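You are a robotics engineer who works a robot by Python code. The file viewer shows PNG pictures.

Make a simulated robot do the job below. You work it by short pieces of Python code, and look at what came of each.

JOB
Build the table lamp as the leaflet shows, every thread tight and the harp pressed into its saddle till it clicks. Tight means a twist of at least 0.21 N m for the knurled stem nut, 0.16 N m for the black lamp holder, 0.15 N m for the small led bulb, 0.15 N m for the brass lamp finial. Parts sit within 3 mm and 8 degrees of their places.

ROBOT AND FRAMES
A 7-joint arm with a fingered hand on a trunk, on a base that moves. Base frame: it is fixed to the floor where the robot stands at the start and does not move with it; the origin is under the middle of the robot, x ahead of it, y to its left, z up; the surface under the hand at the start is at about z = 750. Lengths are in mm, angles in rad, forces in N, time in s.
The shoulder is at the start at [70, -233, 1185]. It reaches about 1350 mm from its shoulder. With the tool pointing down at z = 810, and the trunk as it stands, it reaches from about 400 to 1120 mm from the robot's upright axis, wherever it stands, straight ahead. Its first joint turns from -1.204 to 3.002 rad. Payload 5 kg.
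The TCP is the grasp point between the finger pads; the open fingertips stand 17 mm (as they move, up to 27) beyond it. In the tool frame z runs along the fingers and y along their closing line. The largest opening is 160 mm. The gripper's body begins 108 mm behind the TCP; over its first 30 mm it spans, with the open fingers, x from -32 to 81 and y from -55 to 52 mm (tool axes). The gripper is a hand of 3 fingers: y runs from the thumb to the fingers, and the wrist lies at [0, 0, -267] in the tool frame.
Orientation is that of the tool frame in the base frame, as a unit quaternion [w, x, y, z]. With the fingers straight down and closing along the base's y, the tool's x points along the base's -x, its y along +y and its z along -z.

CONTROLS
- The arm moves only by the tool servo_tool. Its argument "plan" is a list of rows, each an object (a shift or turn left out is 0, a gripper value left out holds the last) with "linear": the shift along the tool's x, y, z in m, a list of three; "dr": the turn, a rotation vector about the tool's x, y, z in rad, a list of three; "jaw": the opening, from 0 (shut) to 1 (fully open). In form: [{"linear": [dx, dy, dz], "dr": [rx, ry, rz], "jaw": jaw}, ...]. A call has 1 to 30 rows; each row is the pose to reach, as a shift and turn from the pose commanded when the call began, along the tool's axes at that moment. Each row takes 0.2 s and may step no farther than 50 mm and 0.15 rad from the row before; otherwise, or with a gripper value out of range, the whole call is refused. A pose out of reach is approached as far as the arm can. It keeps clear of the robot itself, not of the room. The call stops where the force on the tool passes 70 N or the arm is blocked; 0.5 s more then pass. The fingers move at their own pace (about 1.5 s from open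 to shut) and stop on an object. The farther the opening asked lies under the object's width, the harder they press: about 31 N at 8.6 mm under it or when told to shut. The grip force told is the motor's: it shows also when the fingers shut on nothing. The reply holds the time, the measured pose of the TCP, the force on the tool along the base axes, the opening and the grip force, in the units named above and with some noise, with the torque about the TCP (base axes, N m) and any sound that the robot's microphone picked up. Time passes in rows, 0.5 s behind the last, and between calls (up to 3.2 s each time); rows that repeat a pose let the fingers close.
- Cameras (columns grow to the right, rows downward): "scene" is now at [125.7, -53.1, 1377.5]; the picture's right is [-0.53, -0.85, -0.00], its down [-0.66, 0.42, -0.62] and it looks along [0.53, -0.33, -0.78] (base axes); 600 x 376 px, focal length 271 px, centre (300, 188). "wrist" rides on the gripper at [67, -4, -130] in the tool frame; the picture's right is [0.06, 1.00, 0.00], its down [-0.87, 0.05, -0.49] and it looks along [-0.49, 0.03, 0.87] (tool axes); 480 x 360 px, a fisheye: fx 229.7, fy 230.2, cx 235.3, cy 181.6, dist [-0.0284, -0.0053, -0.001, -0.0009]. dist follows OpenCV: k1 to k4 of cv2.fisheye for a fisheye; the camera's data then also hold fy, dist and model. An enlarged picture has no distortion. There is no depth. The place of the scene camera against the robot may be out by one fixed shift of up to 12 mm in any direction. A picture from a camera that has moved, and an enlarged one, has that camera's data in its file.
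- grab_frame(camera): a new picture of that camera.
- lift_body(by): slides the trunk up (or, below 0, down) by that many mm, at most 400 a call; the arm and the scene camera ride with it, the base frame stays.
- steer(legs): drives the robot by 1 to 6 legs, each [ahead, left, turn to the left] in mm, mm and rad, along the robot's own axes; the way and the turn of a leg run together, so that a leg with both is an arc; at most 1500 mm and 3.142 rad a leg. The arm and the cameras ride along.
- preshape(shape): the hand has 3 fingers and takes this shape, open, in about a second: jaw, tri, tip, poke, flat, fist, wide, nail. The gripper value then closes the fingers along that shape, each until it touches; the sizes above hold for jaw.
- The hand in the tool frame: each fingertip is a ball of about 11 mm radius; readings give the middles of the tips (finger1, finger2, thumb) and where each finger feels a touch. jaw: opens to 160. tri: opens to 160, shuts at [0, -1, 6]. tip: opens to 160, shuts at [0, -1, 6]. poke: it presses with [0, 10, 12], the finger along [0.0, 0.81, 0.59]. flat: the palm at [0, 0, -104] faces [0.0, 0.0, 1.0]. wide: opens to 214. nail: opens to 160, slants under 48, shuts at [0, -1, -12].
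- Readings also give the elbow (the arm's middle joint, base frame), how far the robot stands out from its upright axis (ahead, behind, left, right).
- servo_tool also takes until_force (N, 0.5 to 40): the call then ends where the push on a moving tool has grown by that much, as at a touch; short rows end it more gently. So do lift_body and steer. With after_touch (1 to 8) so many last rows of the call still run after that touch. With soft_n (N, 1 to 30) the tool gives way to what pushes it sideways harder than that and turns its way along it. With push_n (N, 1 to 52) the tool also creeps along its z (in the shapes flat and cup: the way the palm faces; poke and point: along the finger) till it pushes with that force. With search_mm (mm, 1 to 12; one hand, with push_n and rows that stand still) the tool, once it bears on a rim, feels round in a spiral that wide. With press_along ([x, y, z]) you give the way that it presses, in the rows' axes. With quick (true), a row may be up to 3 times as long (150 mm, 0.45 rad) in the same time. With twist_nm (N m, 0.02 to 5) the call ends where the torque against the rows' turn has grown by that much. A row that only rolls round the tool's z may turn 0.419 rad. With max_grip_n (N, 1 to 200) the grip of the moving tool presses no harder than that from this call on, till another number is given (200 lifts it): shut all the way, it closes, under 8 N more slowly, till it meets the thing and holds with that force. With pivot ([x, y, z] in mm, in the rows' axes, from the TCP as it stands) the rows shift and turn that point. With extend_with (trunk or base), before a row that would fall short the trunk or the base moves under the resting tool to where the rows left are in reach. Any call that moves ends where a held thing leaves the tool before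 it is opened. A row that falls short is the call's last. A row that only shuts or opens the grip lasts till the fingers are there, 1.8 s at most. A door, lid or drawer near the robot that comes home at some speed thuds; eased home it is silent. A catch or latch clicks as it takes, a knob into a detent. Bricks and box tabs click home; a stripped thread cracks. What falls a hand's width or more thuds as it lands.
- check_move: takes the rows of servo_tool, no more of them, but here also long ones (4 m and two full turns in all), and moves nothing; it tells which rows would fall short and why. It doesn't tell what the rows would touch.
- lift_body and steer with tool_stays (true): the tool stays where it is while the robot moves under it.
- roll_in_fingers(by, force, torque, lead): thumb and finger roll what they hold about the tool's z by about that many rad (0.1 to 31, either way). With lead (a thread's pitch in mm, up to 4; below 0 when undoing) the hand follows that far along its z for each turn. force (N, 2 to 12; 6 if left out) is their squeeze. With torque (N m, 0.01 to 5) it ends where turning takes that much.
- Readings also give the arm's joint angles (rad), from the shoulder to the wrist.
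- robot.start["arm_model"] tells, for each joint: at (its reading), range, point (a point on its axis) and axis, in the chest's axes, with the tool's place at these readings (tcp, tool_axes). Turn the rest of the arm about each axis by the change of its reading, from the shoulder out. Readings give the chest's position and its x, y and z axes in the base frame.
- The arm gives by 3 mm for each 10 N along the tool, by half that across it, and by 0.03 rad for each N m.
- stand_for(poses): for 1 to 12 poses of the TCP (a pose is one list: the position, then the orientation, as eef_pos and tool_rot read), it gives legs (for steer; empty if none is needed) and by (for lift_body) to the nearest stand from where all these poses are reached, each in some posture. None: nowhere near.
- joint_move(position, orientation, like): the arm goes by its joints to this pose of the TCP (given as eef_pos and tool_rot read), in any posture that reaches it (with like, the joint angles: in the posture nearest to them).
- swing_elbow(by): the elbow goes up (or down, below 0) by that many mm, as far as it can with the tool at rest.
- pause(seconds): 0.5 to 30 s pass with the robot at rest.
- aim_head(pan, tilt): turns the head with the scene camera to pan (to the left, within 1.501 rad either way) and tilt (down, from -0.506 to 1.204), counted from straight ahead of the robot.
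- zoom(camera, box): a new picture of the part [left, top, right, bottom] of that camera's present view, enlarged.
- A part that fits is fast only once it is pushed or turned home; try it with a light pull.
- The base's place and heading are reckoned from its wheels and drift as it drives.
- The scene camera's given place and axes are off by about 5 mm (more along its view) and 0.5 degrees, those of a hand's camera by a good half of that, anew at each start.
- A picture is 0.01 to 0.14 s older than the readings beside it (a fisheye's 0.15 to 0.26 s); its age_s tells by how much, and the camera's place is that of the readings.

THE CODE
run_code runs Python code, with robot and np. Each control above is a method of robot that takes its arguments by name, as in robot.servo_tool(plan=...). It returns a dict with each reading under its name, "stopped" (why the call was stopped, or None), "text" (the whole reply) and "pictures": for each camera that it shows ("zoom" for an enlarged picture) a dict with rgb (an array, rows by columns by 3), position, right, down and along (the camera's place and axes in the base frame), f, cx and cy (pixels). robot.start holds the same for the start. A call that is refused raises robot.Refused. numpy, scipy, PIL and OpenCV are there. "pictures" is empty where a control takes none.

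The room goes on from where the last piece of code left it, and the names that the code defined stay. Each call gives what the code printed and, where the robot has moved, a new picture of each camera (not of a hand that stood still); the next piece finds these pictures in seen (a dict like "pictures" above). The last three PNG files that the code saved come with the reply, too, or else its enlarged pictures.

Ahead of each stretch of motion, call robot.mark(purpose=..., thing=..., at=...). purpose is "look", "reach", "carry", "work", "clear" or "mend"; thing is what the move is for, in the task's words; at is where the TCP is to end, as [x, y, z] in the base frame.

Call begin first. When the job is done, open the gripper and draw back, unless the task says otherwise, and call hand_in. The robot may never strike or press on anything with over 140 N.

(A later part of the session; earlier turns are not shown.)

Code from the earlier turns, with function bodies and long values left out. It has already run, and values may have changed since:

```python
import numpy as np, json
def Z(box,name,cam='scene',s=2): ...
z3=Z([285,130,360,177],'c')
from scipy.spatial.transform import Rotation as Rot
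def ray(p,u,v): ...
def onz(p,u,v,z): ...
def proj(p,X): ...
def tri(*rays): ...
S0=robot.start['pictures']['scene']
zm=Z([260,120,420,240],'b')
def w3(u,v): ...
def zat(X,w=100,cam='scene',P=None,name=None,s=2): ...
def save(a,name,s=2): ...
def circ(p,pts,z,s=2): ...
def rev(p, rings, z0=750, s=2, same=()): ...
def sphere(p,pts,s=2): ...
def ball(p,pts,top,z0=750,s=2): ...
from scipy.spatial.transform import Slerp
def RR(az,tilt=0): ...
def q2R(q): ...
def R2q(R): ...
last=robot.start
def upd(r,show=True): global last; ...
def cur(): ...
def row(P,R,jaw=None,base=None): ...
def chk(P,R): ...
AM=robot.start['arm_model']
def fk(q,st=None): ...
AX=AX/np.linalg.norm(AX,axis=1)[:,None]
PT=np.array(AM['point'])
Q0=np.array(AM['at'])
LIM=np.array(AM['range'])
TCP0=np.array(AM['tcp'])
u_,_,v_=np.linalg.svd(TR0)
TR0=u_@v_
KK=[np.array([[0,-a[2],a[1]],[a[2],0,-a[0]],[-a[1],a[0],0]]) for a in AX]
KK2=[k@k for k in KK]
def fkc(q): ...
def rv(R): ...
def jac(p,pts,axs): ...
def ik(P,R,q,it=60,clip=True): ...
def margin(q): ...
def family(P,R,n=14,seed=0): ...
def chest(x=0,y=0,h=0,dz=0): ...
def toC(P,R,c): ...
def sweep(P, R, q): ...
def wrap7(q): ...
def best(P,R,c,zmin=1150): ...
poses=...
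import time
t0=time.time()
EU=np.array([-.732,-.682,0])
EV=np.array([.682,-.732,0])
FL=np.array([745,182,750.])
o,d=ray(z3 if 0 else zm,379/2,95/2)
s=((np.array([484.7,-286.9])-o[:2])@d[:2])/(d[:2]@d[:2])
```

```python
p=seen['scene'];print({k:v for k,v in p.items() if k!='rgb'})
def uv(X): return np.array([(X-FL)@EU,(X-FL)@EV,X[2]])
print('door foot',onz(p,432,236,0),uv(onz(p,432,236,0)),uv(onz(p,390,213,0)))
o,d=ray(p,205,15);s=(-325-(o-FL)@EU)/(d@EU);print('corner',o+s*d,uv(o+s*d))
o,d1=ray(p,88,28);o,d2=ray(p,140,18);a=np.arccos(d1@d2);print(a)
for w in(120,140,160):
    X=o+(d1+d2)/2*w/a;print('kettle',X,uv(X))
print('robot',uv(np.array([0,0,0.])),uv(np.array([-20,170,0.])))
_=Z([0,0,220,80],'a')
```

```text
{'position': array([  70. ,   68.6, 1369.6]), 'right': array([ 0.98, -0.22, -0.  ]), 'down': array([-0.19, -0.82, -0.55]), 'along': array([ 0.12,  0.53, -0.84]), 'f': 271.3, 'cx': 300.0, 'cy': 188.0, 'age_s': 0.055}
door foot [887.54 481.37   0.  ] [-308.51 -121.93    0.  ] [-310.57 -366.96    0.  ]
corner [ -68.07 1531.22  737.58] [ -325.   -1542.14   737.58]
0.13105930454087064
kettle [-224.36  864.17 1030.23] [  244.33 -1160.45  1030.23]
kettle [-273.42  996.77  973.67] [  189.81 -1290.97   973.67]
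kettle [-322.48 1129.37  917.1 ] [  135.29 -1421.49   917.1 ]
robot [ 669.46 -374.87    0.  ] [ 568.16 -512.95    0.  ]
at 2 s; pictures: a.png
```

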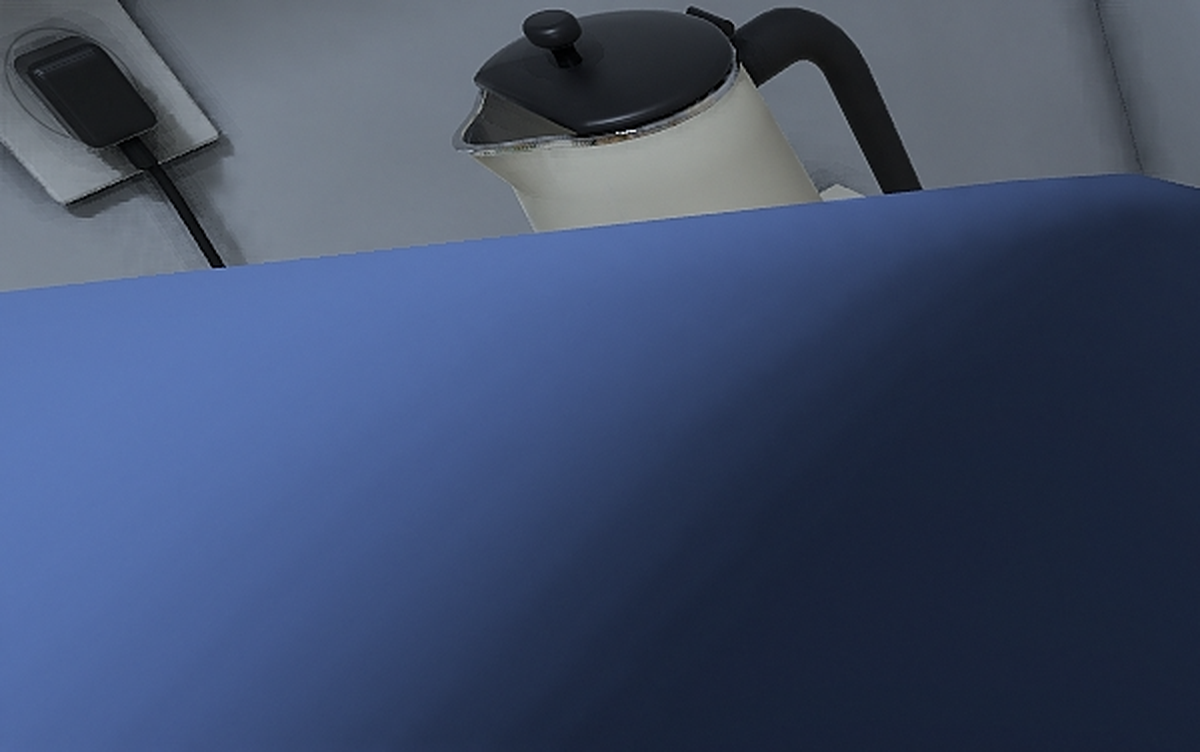

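```python
robot.mark(purpose='reach',thing='stand in front of the lamp base',at=[205,-600,1205])
r=upd(robot.aim_head(pan=-0.25,tilt=0.87),False)
r=upd(robot.lift_body(by=150))
r=upd(robot.steer(legs=[[-46,160,-0.436]]))
print(r['text'])
```

```text
t 6.7 stop None pos [520.9, -609.7, 1204.5] az 180.0 tilt -0.1 roll 0.1 F [-0.3, -0.5, 0.3] T [-0.01, 0.02, -0.03] gap 159.9 grip 0.0
     {'fingertips': [[15.7, 89.6, 7.2], [-14.7, 90.3, 6.8], [0.5, -92.7, 4.6]], 'joint angles': [0.023, 2.182, -0.031, 2.07, -1.246, 0.522, 0.571], 'elbow': [100.7, -695.7, 1658.7]}
t 8.8 stop None pos [213.3, -602.4, 1206.0] az 155.8 tilt -0.1 roll -0.0 F [-0.9, 0.0, 0.4] T [-0.02, 0.0, 0.03] gap 160.0 grip 0.0
     {'fingertips': [[15.2, 89.6, 5.9], [-15.2, 90.3, 6.3], [0.5, -92.7, 4.6]], 'joint angles': [0.024, 2.182, -0.031, 2.072, -1.246, 0.522, 0.571], 'elbow': [-205.3, -505.8, 1655.0]}
clock: 8.8
eef_pos: [213.3, -602.4, 1206.0]
tool_rot: [-0.001, 0.21, 0.978, 0.0]
force: [-0.9, 0.0, 0.4]
wrist_torque: [-0.02, 0.0, 0.03]
finger_gap: 160.0
gripper_force: 0.0
shape: jaw
fingertips: [[15.2, 89.6, 5.9], [-15.2, 90.3, 6.3], [0.5, -92.7, 4.6]]
joint angles: [0.024, 2.182, -0.031, 2.072, -1.246, 0.522, 0.571]
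elbow: [-205.3, -505.8, 1655.0]
trunk travel left (down, up): [-725.0, 215.0]
robot x, y, heading: [-7.3, 166.4, -0.43]
stands out: [580.0, 280.0, 280.0, 801.0]
chest position: [-10.3, 159.2, 1334.4]
chest axes: [[0.9115, -0.4113, -0.0017], [0.4113, 0.9115, 0.0053], [-0.0006, -0.0055, 1.0]]
head pan, tilt: [-0.248, 0.869]
at 9 s; pictures: scene, wrist
```

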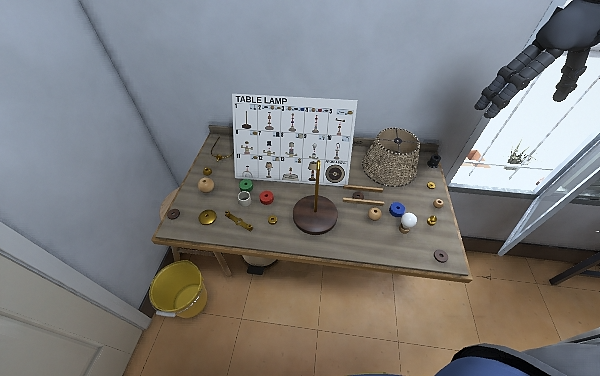

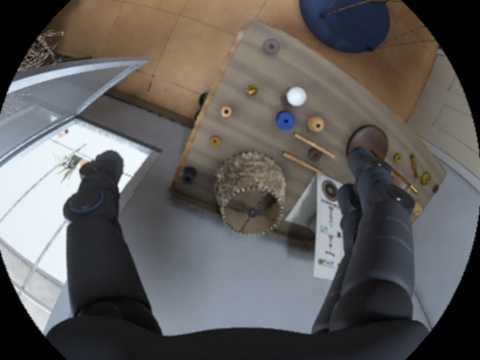

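```python
S1=seen['scene'];W1=seen['wrist']
X,e=tri(ray(S1,498,255),ray(W1,148,60));print('sash corner',X,uv(X),e)
X,e=tri(ray(S1,441,256),ray(W1,271,46));print('disc3',X,uv(X),e)
print('corner',uv(onz(S1,471,277,750)),uv(onz(S1,152,237,750)))
cC=(np.array(last['chest position']),np.array(last['chest axes']).T)
Pt,Rt=np.array([640,-20,1120.]),RR(200,25)
Pc,Rc=toC(Pt,Rt,cC)
fam=sorted([wrap7(q) for q in sweep(Pc,Rc,np.array([1.9,.7,-2,1.9,-.9,0,.3]))],key=lambda q:q[2])
for q in fam:
    if margin(q)>0:print(q,round(margin(q),2),(cC[1]@fkc(q)[2][3]+cC[0]).round())
z1=zat((484,-286,900),110,P=S1,name='a')
z2=zat((711,7,760),100,P=S1,name='b')
z3=zat((120,-510,755),100,P=S1,name='c')
```

```text
sash corner [  -3.16 -866.42  491.97] [1262.67  257.19  491.97] [1.7358482112334626, 1.7358482112334697]
disc3 [ 131.87 -480.41  763.1 ] [900.58  66.73 763.1 ] [2.610850828716187, 2.610850828716184]
corner [983.7   16.41 750.  ] [-10.77   3.84 750.  ]
[ 2.55  0.01 -2.55  2.16 -0.18  0.05  1.18] 0.01 [ 271. -201. 1785.]
[ 2.51  0.08 -2.48  2.16 -0.28  0.05  1.16] 0.08 [ 275. -240. 1770.]
[ 2.46  0.14 -2.41  2.16 -0.39  0.04  1.13] 0.16 [ 279. -276. 1751.]
[ 2.4   0.19 -2.33  2.15 -0.48  0.03  1.1 ] 0.23 [ 284. -311. 1729.]
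[ 2.34  0.24 -2.25  2.15 -0.58  0.02  1.08] 0.31 [ 290. -341. 1704.]
[ 2.28  0.29 -2.17  2.15 -0.68  0.01  1.06] 0.36 [ 296. -369. 1676.]
[ 2.22  0.33 -2.09  2.15 -0.77 -0.01  1.04] 0.37 [ 302. -393. 1647.]
[ 2.15  0.36 -2.    2.14 -0.86 -0.03  1.01] 0.37 [ 309. -414. 1616.]
[ 2.08  0.38 -1.91  2.14 -0.96 -0.04  0.99] 0.38 [ 316. -431. 1583.]
[ 2.    0.41 -1.82  2.13 -1.04 -0.06  0.97] 0.38 [ 323. -446. 1550.]
[ 1.93  0.42 -1.73  2.13 -1.13 -0.08  0.96] 0.33 [ 331. -456. 1516.]
[ 1.85  0.43 -1.64  2.12 -1.22 -0.11  0.95] 0.25 [ 338. -464. 1480.]
[ 1.78  0.43 -1.55  2.12 -1.31 -0.13  0.93] 0.16 [ 345. -468. 1445.]
[ 1.7   0.43 -1.46  2.11 -1.39 -0.16  0.92] 0.08 [ 352. -470. 1409.]
at 9 s; pictures: a.png, b.png, c.png
```

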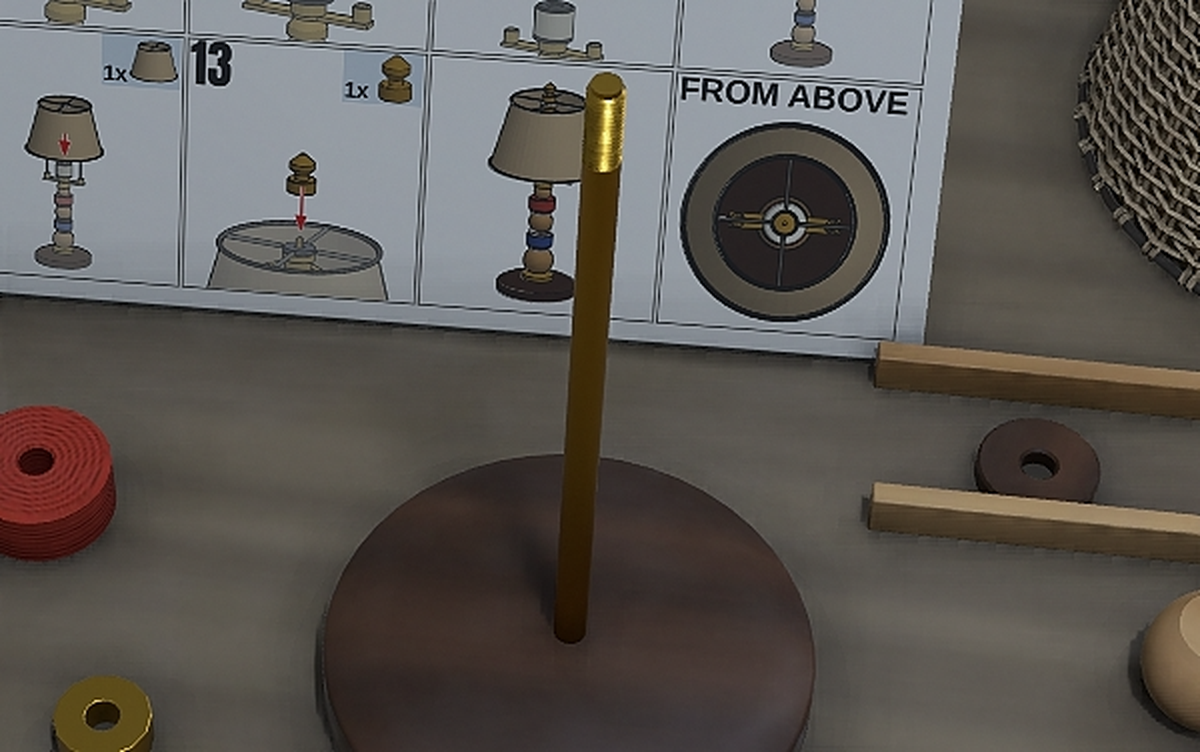

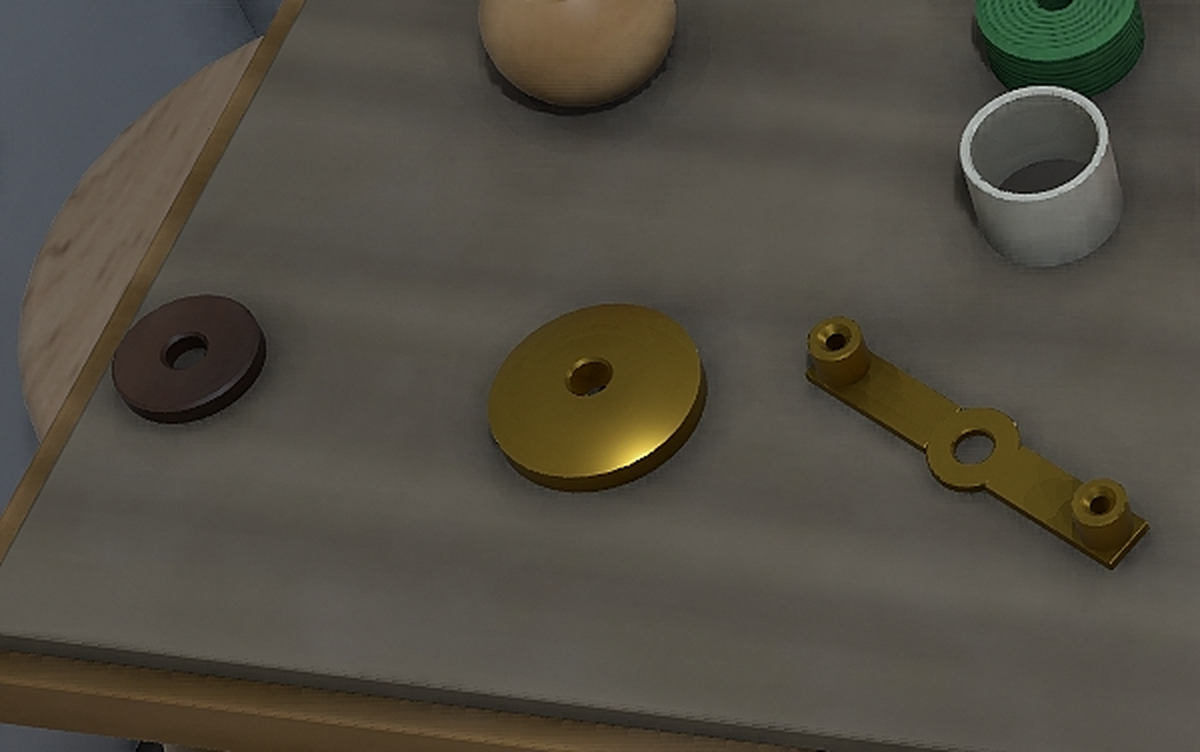

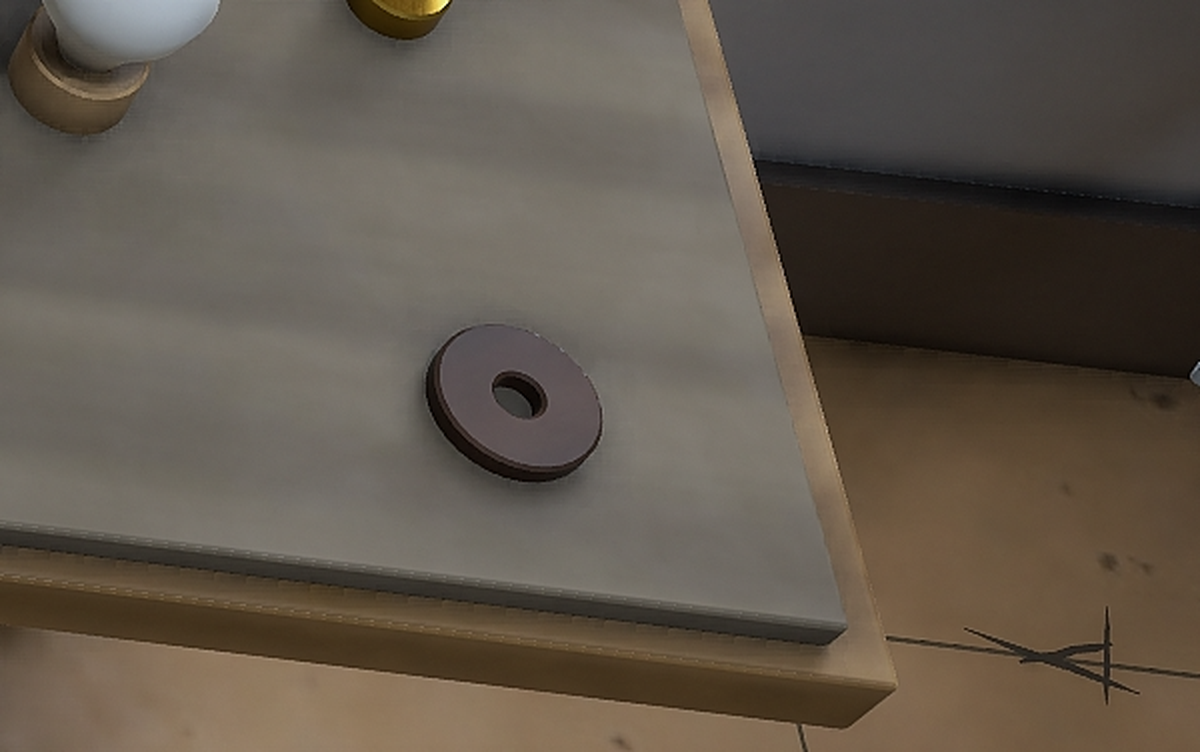

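```python
print('cap',rev(z2,[[(510,460),(540,483),(580,491),(640,478),(690,437),(707,390)],[(489,410),(510,455),(570,477),(640,460),(690,412),(700,365),(675,322),(620,304),(550,322),(503,367)],[(565,380),(583,396),(608,387),(613,368),(595,357),(574,363)]],same=[(0,1)]))
print('discL',rev(z2,[[(130,410),(170,423),(220,410),(255,380),(266,350)],[(113,370),(130,403),(170,411),(220,395),(255,360),(258,325),(235,300),(200,296),(150,315)]],same=[(0,1)]))
print('disc3',rev(z3,[[(427,395),(445,435),(485,468),(535,481),(575,470)],[(435,375),(455,420),(495,456),(545,470),(585,455),(602,420),(580,370),(535,335),(490,324),(450,341)]],same=[(0,1)]))
print('saddle',circ(z2,[(950,452),(968,466),(990,458),(996,440),(978,428),(958,436)],753))
for n,a in dict(nut=((102,714),762),red=((36,461),771),discM=((1039,463),756),foot=((570,631),774),top=((606,84),1013)).items():print(n,onz(z1,a[0][0]/2,a[0][1]/2,a[1]))
print('base',circ(z1,[(326,665),(360,560),(450,480),(560,455),(680,478),(780,570),(815,680)],767))
qt=np.array([2.22,0.33,-2.09,2.15,-0.77,-0.01,1.04]);q0=np.array(last['joint angles'])
for s in np.linspace(0,1,11):
    p,R,pts=fk(q0+s*(qt-q0));print(round(s,1),p.round(),uv(p).round(),'elbow',uv(pts[3]).round(),'wrist',uv(pts[5]).round())
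```

```text
cap {'c': array([709.6 ,   9.53]), 'd': array([58.86, 58.89, 13.64]), 'h': array([ 7.59, 14.03]), 'err': np.float64(0.3)}
discL {'c': array([796.54,  96.1 ]), 'd': array([40.68, 40.65]), 'h': array([5.43]), 'err': np.float64(0.5)}
disc3 {'c': array([ 129.87, -487.33]), 'd': array([39.91, 39.87]), 'h': array([6.81]), 'err': np.float64(0.51)}
saddle (array([628.31, -65.53]), np.float64(12.785153850071843), np.float64(0.20615123984620531))
nut [ 560.59 -157.22  762.  ]
red [ 649.96 -193.82  771.  ]
discM [ 451.31 -459.63  756.  ]
foot [ 487.84 -284.74  774.  ]
top [ 486.23 -282.99 1013.  ]
base (array([ 486.93, -284.5 ]), np.float64(151.36013387246143), np.float64(1.793324288366776))
0.0 [ 215. -596. 1211.] [ 918.  208. 1211.] elbow [1165. -143. 1657.] wrist [ 917.  207. 1478.]
0.1 [ 209. -599. 1155.] [ 925.  206. 1155.] elbow [1234. -167. 1562.] wrist [ 976.  197. 1416.]
0.2 [ 247. -571. 1097.] [ 878.  212. 1097.] elbow [1267. -157. 1456.] wrist [ 978.  199. 1344.]
0.3 [ 321. -516. 1056.] [ 786.  222. 1056.] elbow [1263. -115. 1361.] wrist [ 927.  213. 1283.]
0.4 [ 411. -436. 1043.] [ 666.  225. 1043.] elbow [1225.  -47. 1292.] wrist [ 835.  228. 1249.]
0.5 [ 497. -337. 1055.] [ 536.  211. 1055.] elbow [1160.   32. 1263.] wrist [ 720.  231. 1247.]
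0.6 [ 562. -230. 1081.] [ 415.  177. 1081.] elbow [1076.  108. 1278.] wrist [ 601.  213. 1269.]
0.7 [ 600. -130. 1105.] [ 319.  130. 1105.] elbow [ 982.  165. 1335.] wrist [ 494.  173. 1302.]
0.8 [ 618.  -53. 1117.] [ 253.   86. 1117.] elbow [ 887.  190. 1426.] wrist [ 409.  120. 1331.]
0.9 [ 627.  -14. 1119.] [ 220.   63. 1119.] elbow [ 798.  176. 1536.] wrist [ 351.   68. 1351.]
1.0 [ 638.  -21. 1121.] [ 217.   76. 1121.] elbow [ 719.  118. 1648.] wrist [ 321.   31. 1363.]
at 9 s; pictures: none, as the robot has not moved
```

```python
for Pt in ([620,-20,1200],[620,-20,1250],[560,-60,1250]):
    Pt=np.array(Pt,float);Pc,Rc=toC(Pt,Rt,cC)
    fam=[wrap7(q) for q in sweep(Pc,Rc,np.array([1.9,.7,-2,1.9,-.9,0,.3]))]
    for j3 in(-2.1,-1.75):
        qt=min([q for q in fam if margin(q)>0],key=lambda q:abs(q[2]-j3))
        path=np.array([fk(q0+s*(qt-q0))[0] for s in np.linspace(0,1,21)]);i=path[:,2].argmin()
        print(Pt,qt,round(margin(qt),2),'lowest',path[i].round())
```

```text
[ 620.  -20. 1200.] [ 2.39  0.34 -2.11  2.17 -0.72  0.13  1.09] 0.34 lowest [ 377. -469. 1082.]
[ 620.  -20. 1200.] [ 2.11  0.44 -1.76  2.15 -1.09  0.07  1.01] 0.36 lowest [ 376. -467. 1073.]
[ 620.  -20. 1250.] [ 2.45  0.36 -2.08  2.14 -0.74  0.22  1.09] 0.37 lowest [ 378. -474. 1102.]
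[ 620.  -20. 1250.] [ 2.17  0.44 -1.72  2.13 -1.11  0.15  1.01] 0.36 lowest [ 379. -470. 1095.]
[ 560.  -60. 1250.] [ 2.5   0.48 -2.1   2.27 -0.76  0.21  1.08] 0.24 lowest [ 358. -469. 1109.]
[ 560.  -60. 1250.] [ 2.21  0.57 -1.73  2.26 -1.11  0.17  1.02] 0.25 lowest [ 319. -497. 1106.]
at 9 s; pictures: none, as the robot has not moved
```

```python
robot.mark(purpose='reach',thing='brass base cap',at=[710,9,765])
r=upd(robot.preshape(shape='tip'))
try:
    r=upd(robot.joint_move(position=[620,-20,1200],orientation=R2q(RR(200,25)),like=[2.39,0.34,-2.11,2.17,-0.72,0.13,1.09]))
    print(r['text'])
except robot.Refused as e: print('refused',e)
```

```text
t 9.8 stop None pos [214.4, -603.3, 1204.4] az 155.8 tilt -0.1 roll 0.1 F [-0.2, 0.1, -1.2] T [0.01, 0.0, 0.0] gap 160.0 grip 0.1
     {'fingertips': [[15.2, 89.6, 5.9], [-15.2, 90.3, 6.3], [0.5, -92.7, 4.6]], 'joint angles': [0.023, 2.182, -0.031, 2.07, -1.246, 0.524, 0.571], 'elbow': [-205.3, -507.0, 1655.8]}
t 21.3 stop None pos [619.9, -19.4, 1198.5] az 200.2 tilt 24.9 roll 0.0 F [0.3, -0.2, -0.1] T [0.03, 0.0, 0.01] gap 160.0 grip 0.1
     {'fingertips': [[15.2, 89.6, 5.9], [-15.2, 90.3, 6.3], [0.5, -92.7, 4.6]], 'joint angles': [2.393, 0.337, -2.096, 2.175, -0.733, 0.133, 1.093], 'elbow': [244.2, -371.9, 1717.5]}
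clock: 21.3
eef_pos: [619.9, -19.4, 1198.5]
tool_rot: [0.212, -0.171, 0.961, 0.038]
force: [0.3, -0.2, -0.1]
wrist_torque: [0.03, 0.0, 0.01]
finger_gap: 160.0
gripper_force: 0.1
shape: tip
fingertips: [[15.2, 89.6, 5.9], [-15.2, 90.3, 6.3], [0.5, -92.7, 4.6]]
joint angles: [2.393, 0.337, -2.096, 2.175, -0.733, 0.133, 1.093]
elbow: [244.2, -371.9, 1717.5]
trunk travel left (down, up): [-725.0, 215.0]
robot x, y, heading: [-7.3, 166.0, -0.43]
stands out: [737.0, 280.0, 280.0, 482.0]
chest position: [-6.9, 161.1, 1333.8]
chest axes: [[0.9117, -0.4109, -0.0039], [0.4109, 0.9117, 0.0025], [0.0026, -0.0039, 1.0]]
head pan, tilt: [-0.248, 0.869]
at 21 s; pictures: scene, wrist
```

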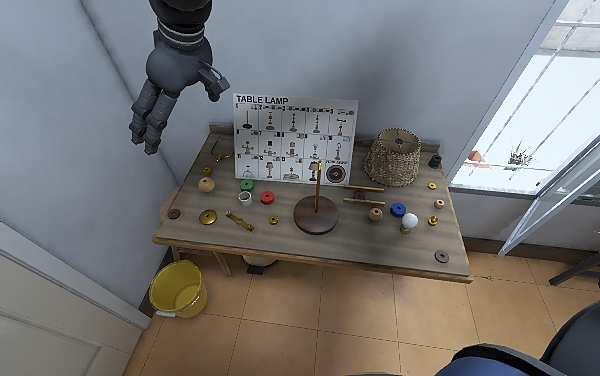

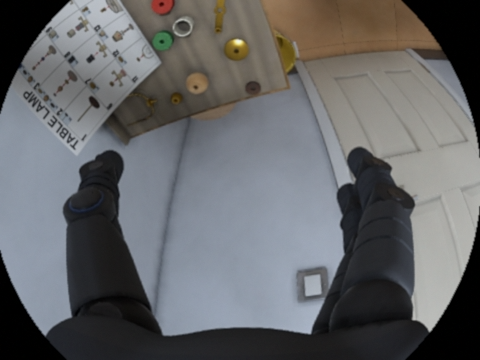

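```python
from scipy.interpolate import PchipInterpolator
S2=seen['scene'];W2=seen['wrist']
w2a=Z([120,0,280,130],'a','wrist')
def path_rows(wps,step=40,astep=.12,jaw=None,hold=0,ease=True,base=None):
    # wps: list of (P,R); smooth path from the present pose
    P0,R0=base or cur()
    Ps=[P0]+[np.array(w[0],float) for w in wps];Rs=[R0]+[w[1] for w in wps]
    seg=[max(np.linalg.norm(Ps[i+1]-Ps[i])/step,np.linalg.norm(rv(Rs[i].T@Rs[i+1]))/astep,1e-3) for i in range(len(wps))]
    t=np.r_[0,np.cumsum(seg)]
    fp=PchipInterpolator(t,np.array(Ps)) if len(wps)>1 else (lambda s:Ps[0]+(Ps[1]-Ps[0])*s/t[-1])
    fr=Slerp(t,Rot.from_matrix(np.array(Rs)))
    tt=np.linspace(0,t[-1],400);PP=np.array([fp(s) for s in tt]);RRs=fr(tt)
    ds=np.maximum(np.linalg.norm(np.diff(PP,axis=0),axis=1)/step,(RRs[:-1].inv()*RRs[1:]).magnitude()/astep)+1e-9
    L=np.r_[0,np.cumsum(ds)];n=max(1,int(np.ceil(L[-1]+(1.2 if ease and L[-1]>1.5 else 0))))
    w=np.ones(n)
    if ease and n>=3:w[0]=.55;w[-1]=.3;w[-2]=min(w[-2],.8) if n>3 else 1
    while w.max()/w.sum()*L[-1]>1.1:
        w=np.insert(w,len(w)//2,1.)
    ss=np.interp(np.cumsum(w)/w.sum()*L[-1],L,tt);ss[-1]=t[-1]
    rows=[row(fp(s),fr(min(s,t[-1])).as_matrix(),jaw,(P0,R0)) for s in ss]
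    return rows+[dict(rows[-1]) for _ in range(hold)]
def go(wps,step=40,astep=.12,jaw=None,hold=0,show=True,check=False,**kw):
    rows=path_rows(wps,step,astep,jaw,hold)
    assert len(rows)<=30,len(rows)
    if check:
        t=robot.check_move(plan=rows)['text']
        if 'every row is in reach' not in t:
            print(t);raise RuntimeError('short')
    r=upd(robot.servo_tool(plan=rows,**kw),show)
    return r
def extra(r):
    keys=('clock','eef_pos','tool_rot','force','wrist_torque','finger_gap','gripper_force','shape','fingertips','joint angles','elbow','trunk travel','robot x','stands out','chest','head pan')
    print([l for l in r['text'].split('\n') if not l.startswith(keys)])
r=go([((708,9,850),RR(200,25))],jaw=0.52,check=True);extra(r)
```

```text
t 24.1 stop None pos [707.8, 8.0, 852.5] az 200.2 tilt 24.9 roll 0.0 F [-0.1, -0.3, 0.2] T [0.01, -0.01, -0.03] gap 82.6 grip 0.0
     {'fingertips': [[14.9, 51.3, 7.1], [-15.5, 51.8, 7.1], [0.2, -54.0, 4.1]], 'joint angles': [1.801, 0.164, -2.213, 1.895, -0.653, -0.302, 0.855], 'elbow': [434.7, -358.4, 1440.3], "joints allow a turn about the tool's z of": [2.443, -4.014]}
["joints allow a turn about the tool's z of: [2.443, -4.014]"]
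at 24 s; pictures: scene, wrist, a.png
```

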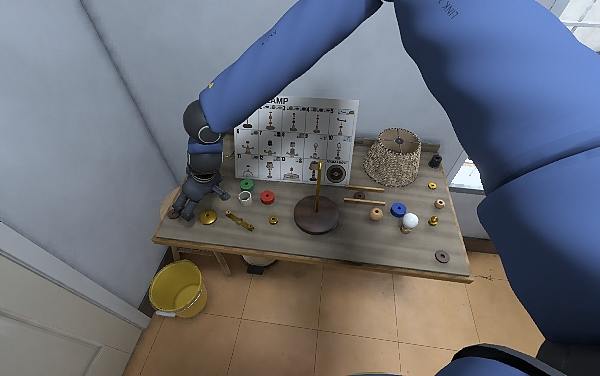

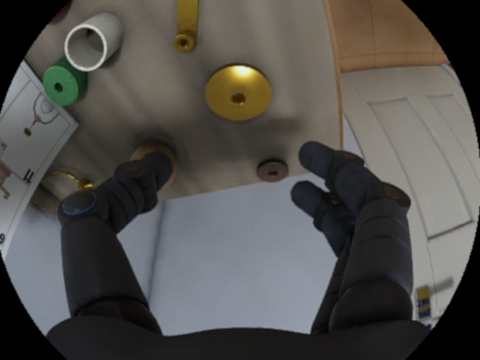

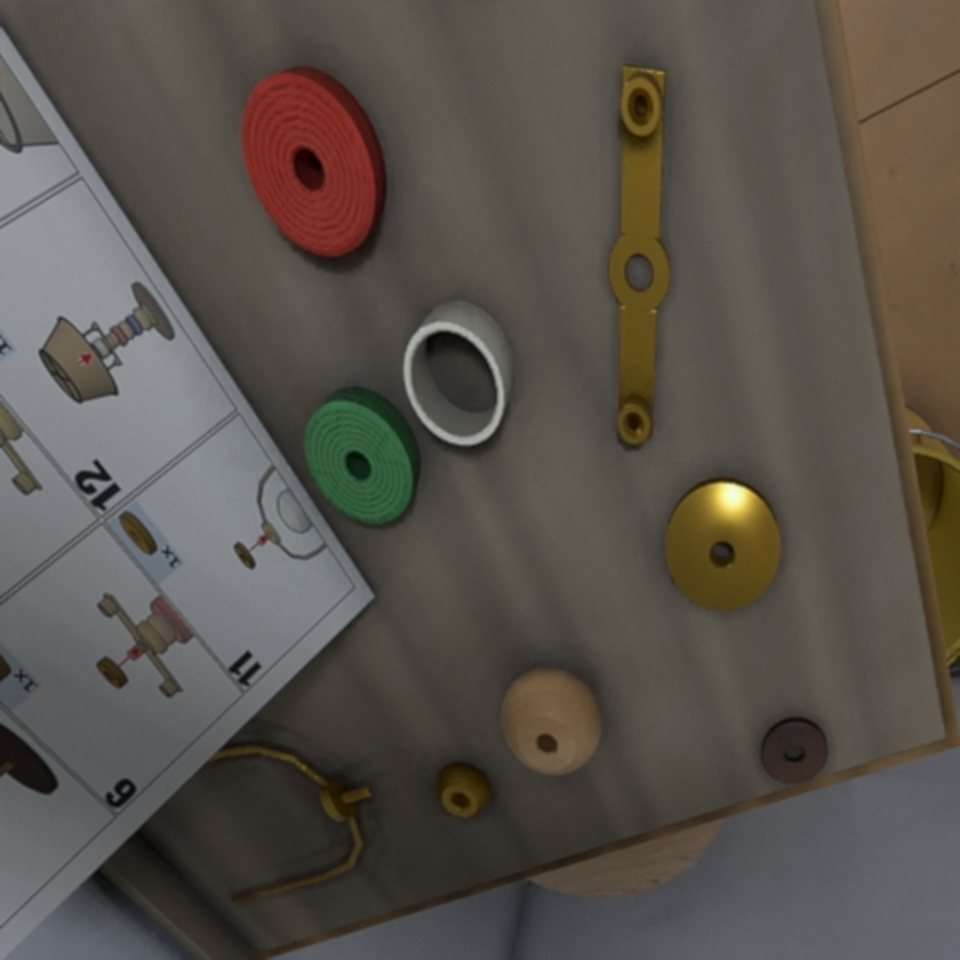

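```python
S3=seen['scene'];W3=seen['wrist'];print({k:v for k,v in W3.items() if k!='rgb'})
w3a=Z([190,45,290,145],'a','wrist')
w3b=Z([110,90,370,260],'b','wrist')
s3=zat((711,7,800),100,P=S3,name='c')
```

```text
{'position': array([601.4, -34.8, 942.7]), 'right': array([-0.4 ,  0.92, -0.03]), 'down': array([0.53, 0.25, 0.81]), 'along': array([ 0.75,  0.31, -0.58]), 'f': 229.7, 'cx': 235.3, 'cy': 181.6, 'fy': 230.2, 'dist': array([-0.03, -0.01, -0.  , -0.  ]), 'model': 'fisheye', 'age_s': 0.194}
at 24 s; pictures: a.png, b.png, c.png
```

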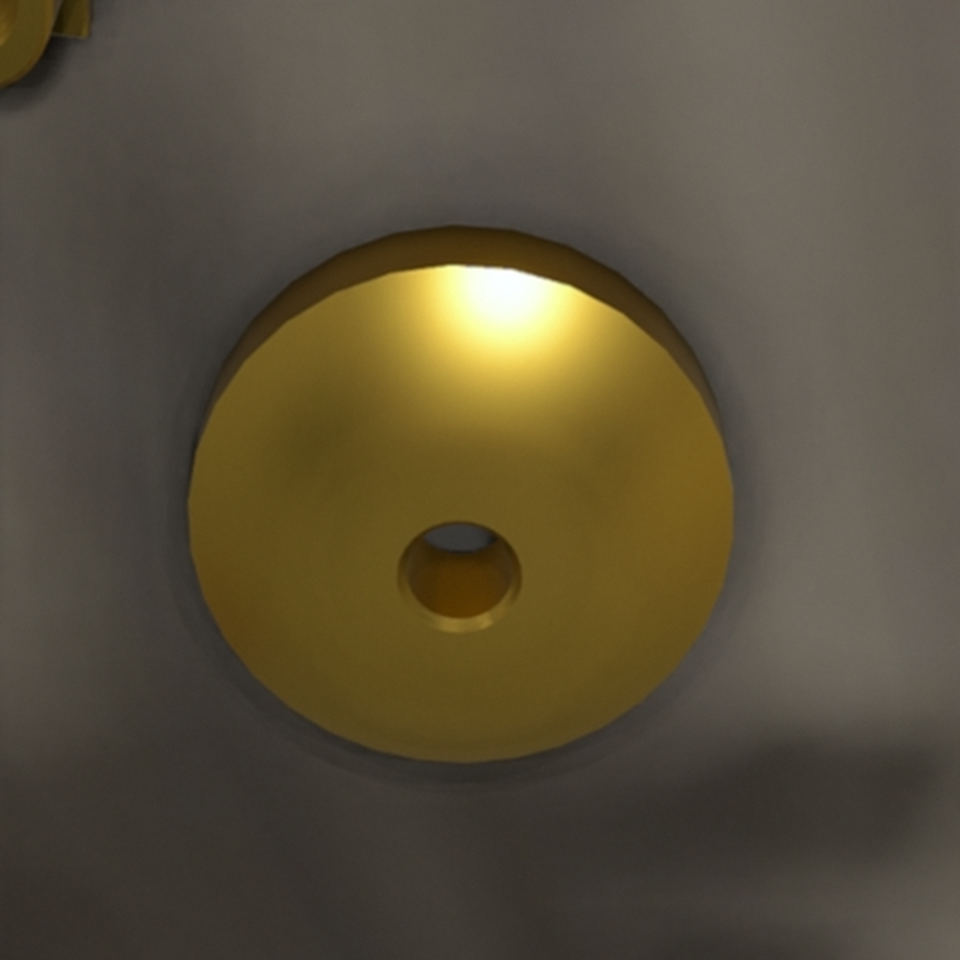

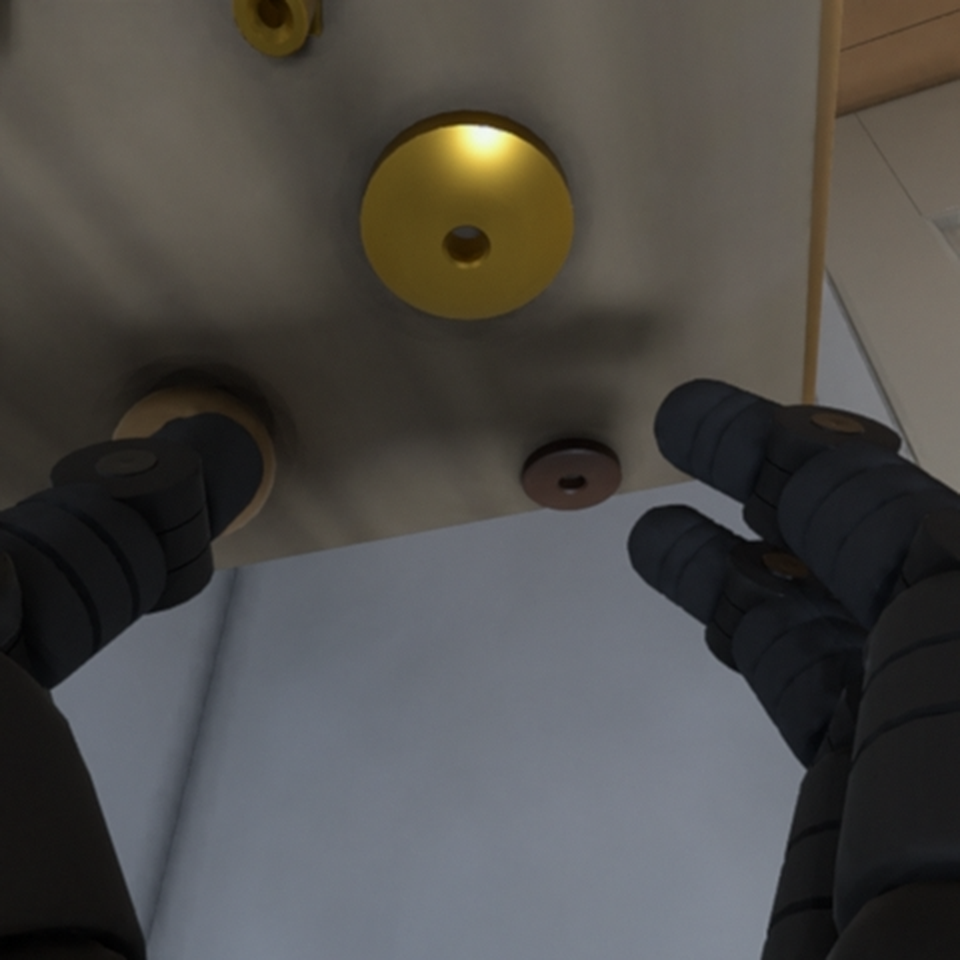

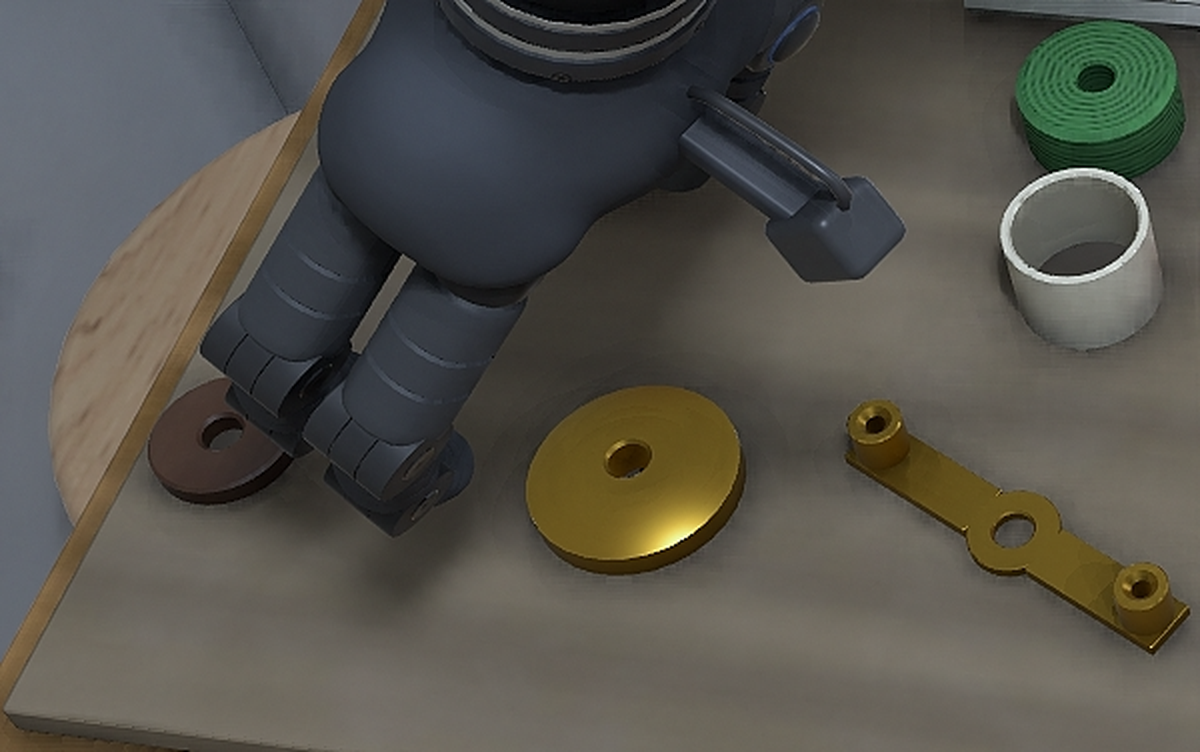

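```python
P,R=cur()
tips=np.array(last['fingertips'])
print('cam in tool',R.T@(w3b['position']-P))
for n,i,pts in [('f1',0,[(655,430),(664,399),(690,380),(715,380),(668,462)]),('f2',1,[(628,545),(640,518),(668,505),(692,508),(640,575)]),('th',2,[(200,413),(222,414),(246,427),(262,457),(258,490)])]:
    d,sa=sphere(w3b,pts);X=P+R@tips[i];o=np.array(w3b['position']);L=np.linalg.norm(X-o)
    print(n,'seen-read (tool)',R.T@(o+d*L-X),'radius',L*sa,'proj',proj(w3b,X)*2)
for z0 in(748,750,752,754):
  print(z0,rev(w3a,[[(238,335),(300,275),(372,240),(455,225),(545,240),(620,280),(680,335)],[(188,505),(205,415),(283,323),(380,274),(480,266),(575,285),(665,350),(720,432),(734,520),(705,630),(620,720),(540,753),(465,762),(385,752),(300,712),(222,635)],[(397,578),(415,537),(460,520),(505,537),(522,578),(503,617),(460,633),(415,617)]],z0=z0,same=[(0,1)]))
print('tri cap hole',tri(ray(w3a,230,577/2),ray(w2a,722/2,553/2)),tri(ray(w3a,230,577/2),ray(s3,628/2,458/2)))
print('tri disc',tri(ray(w3b,572/2,483/2),ray(w2a,794/2,752/2)),tri(ray(w3b,572/2,483/2),ray(s3,223/2,432/2)))
print('tri cup',tri(ray(w3b,272/2,10/2),ray(w2a,633/2,423/2)),tri(ray(w3b,272/2,10/2),ray(s3,873/2,421/2)))
```

```text
cam in tool [  66.03   -3.41 -130.07]
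f1 seen-read (tool) [-2.83  0.77 -1.4 ] radius 10.076796028355854 proj [[700.93 411.77]]
f2 seen-read (tool) [-2.53  0.13 -1.59] radius 9.954168956740604 proj [[672.43 534.21]]
th seen-read (tool) [-2.5   1.47 -0.71] radius 11.29281048112585 proj [[201.57 453.14]]
748 {'c': array([712.67,  11.1 ]), 'd': array([63.47, 63.48, 14.47]), 'h': array([ 7.84, 14.52]), 'err': np.float64(0.4)}
750 {'c': array([711.53,  10.63]), 'd': array([62.82, 62.82, 14.32]), 'h': array([ 7.76, 14.37]), 'err': np.float64(0.39)}
752 {'c': array([710.39,  10.16]), 'd': array([62.17, 62.17, 14.17]), 'h': array([ 7.68, 14.22]), 'err': np.float64(0.39)}
754 {'c': array([709.24,   9.69]), 'd': array([61.52, 61.52, 14.02]), 'h': array([ 7.6 , 14.07]), 'err': np.float64(0.39)}
tri cap hole (array([703.32,   6.96, 777.66]), [0.3837463513963444, 0.3837463513963762]) (array([709.36,   9.83, 765.77]), [1.016882174791771, 1.0168821747917012])
tri disc (array([786.54,  90.31, 772.12]), [0.28258042345547085, 0.28258042345530016]) (array([790.94,  95.06, 765.16]), [2.0479558079698665, 2.047955807969634])
tri cup (array([673.  , -51.92, 770.18]), [0.41334269393104056, 0.4133426939310532]) (array([672.93, -51.04, 770.17]), [1.1649506045202611, 1.1649506045202018])
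at 24 s; pictures: none, as the robot has not moved
```

```python
w3c=Z([30,5,135,115],'a','wrist')
w3d=Z([150,0,220,70],'b','wrist')
w3e=Z([235,135,310,205],'c','wrist')
```

```text
at 24 s; pictures: a.png, b.png, c.png
```

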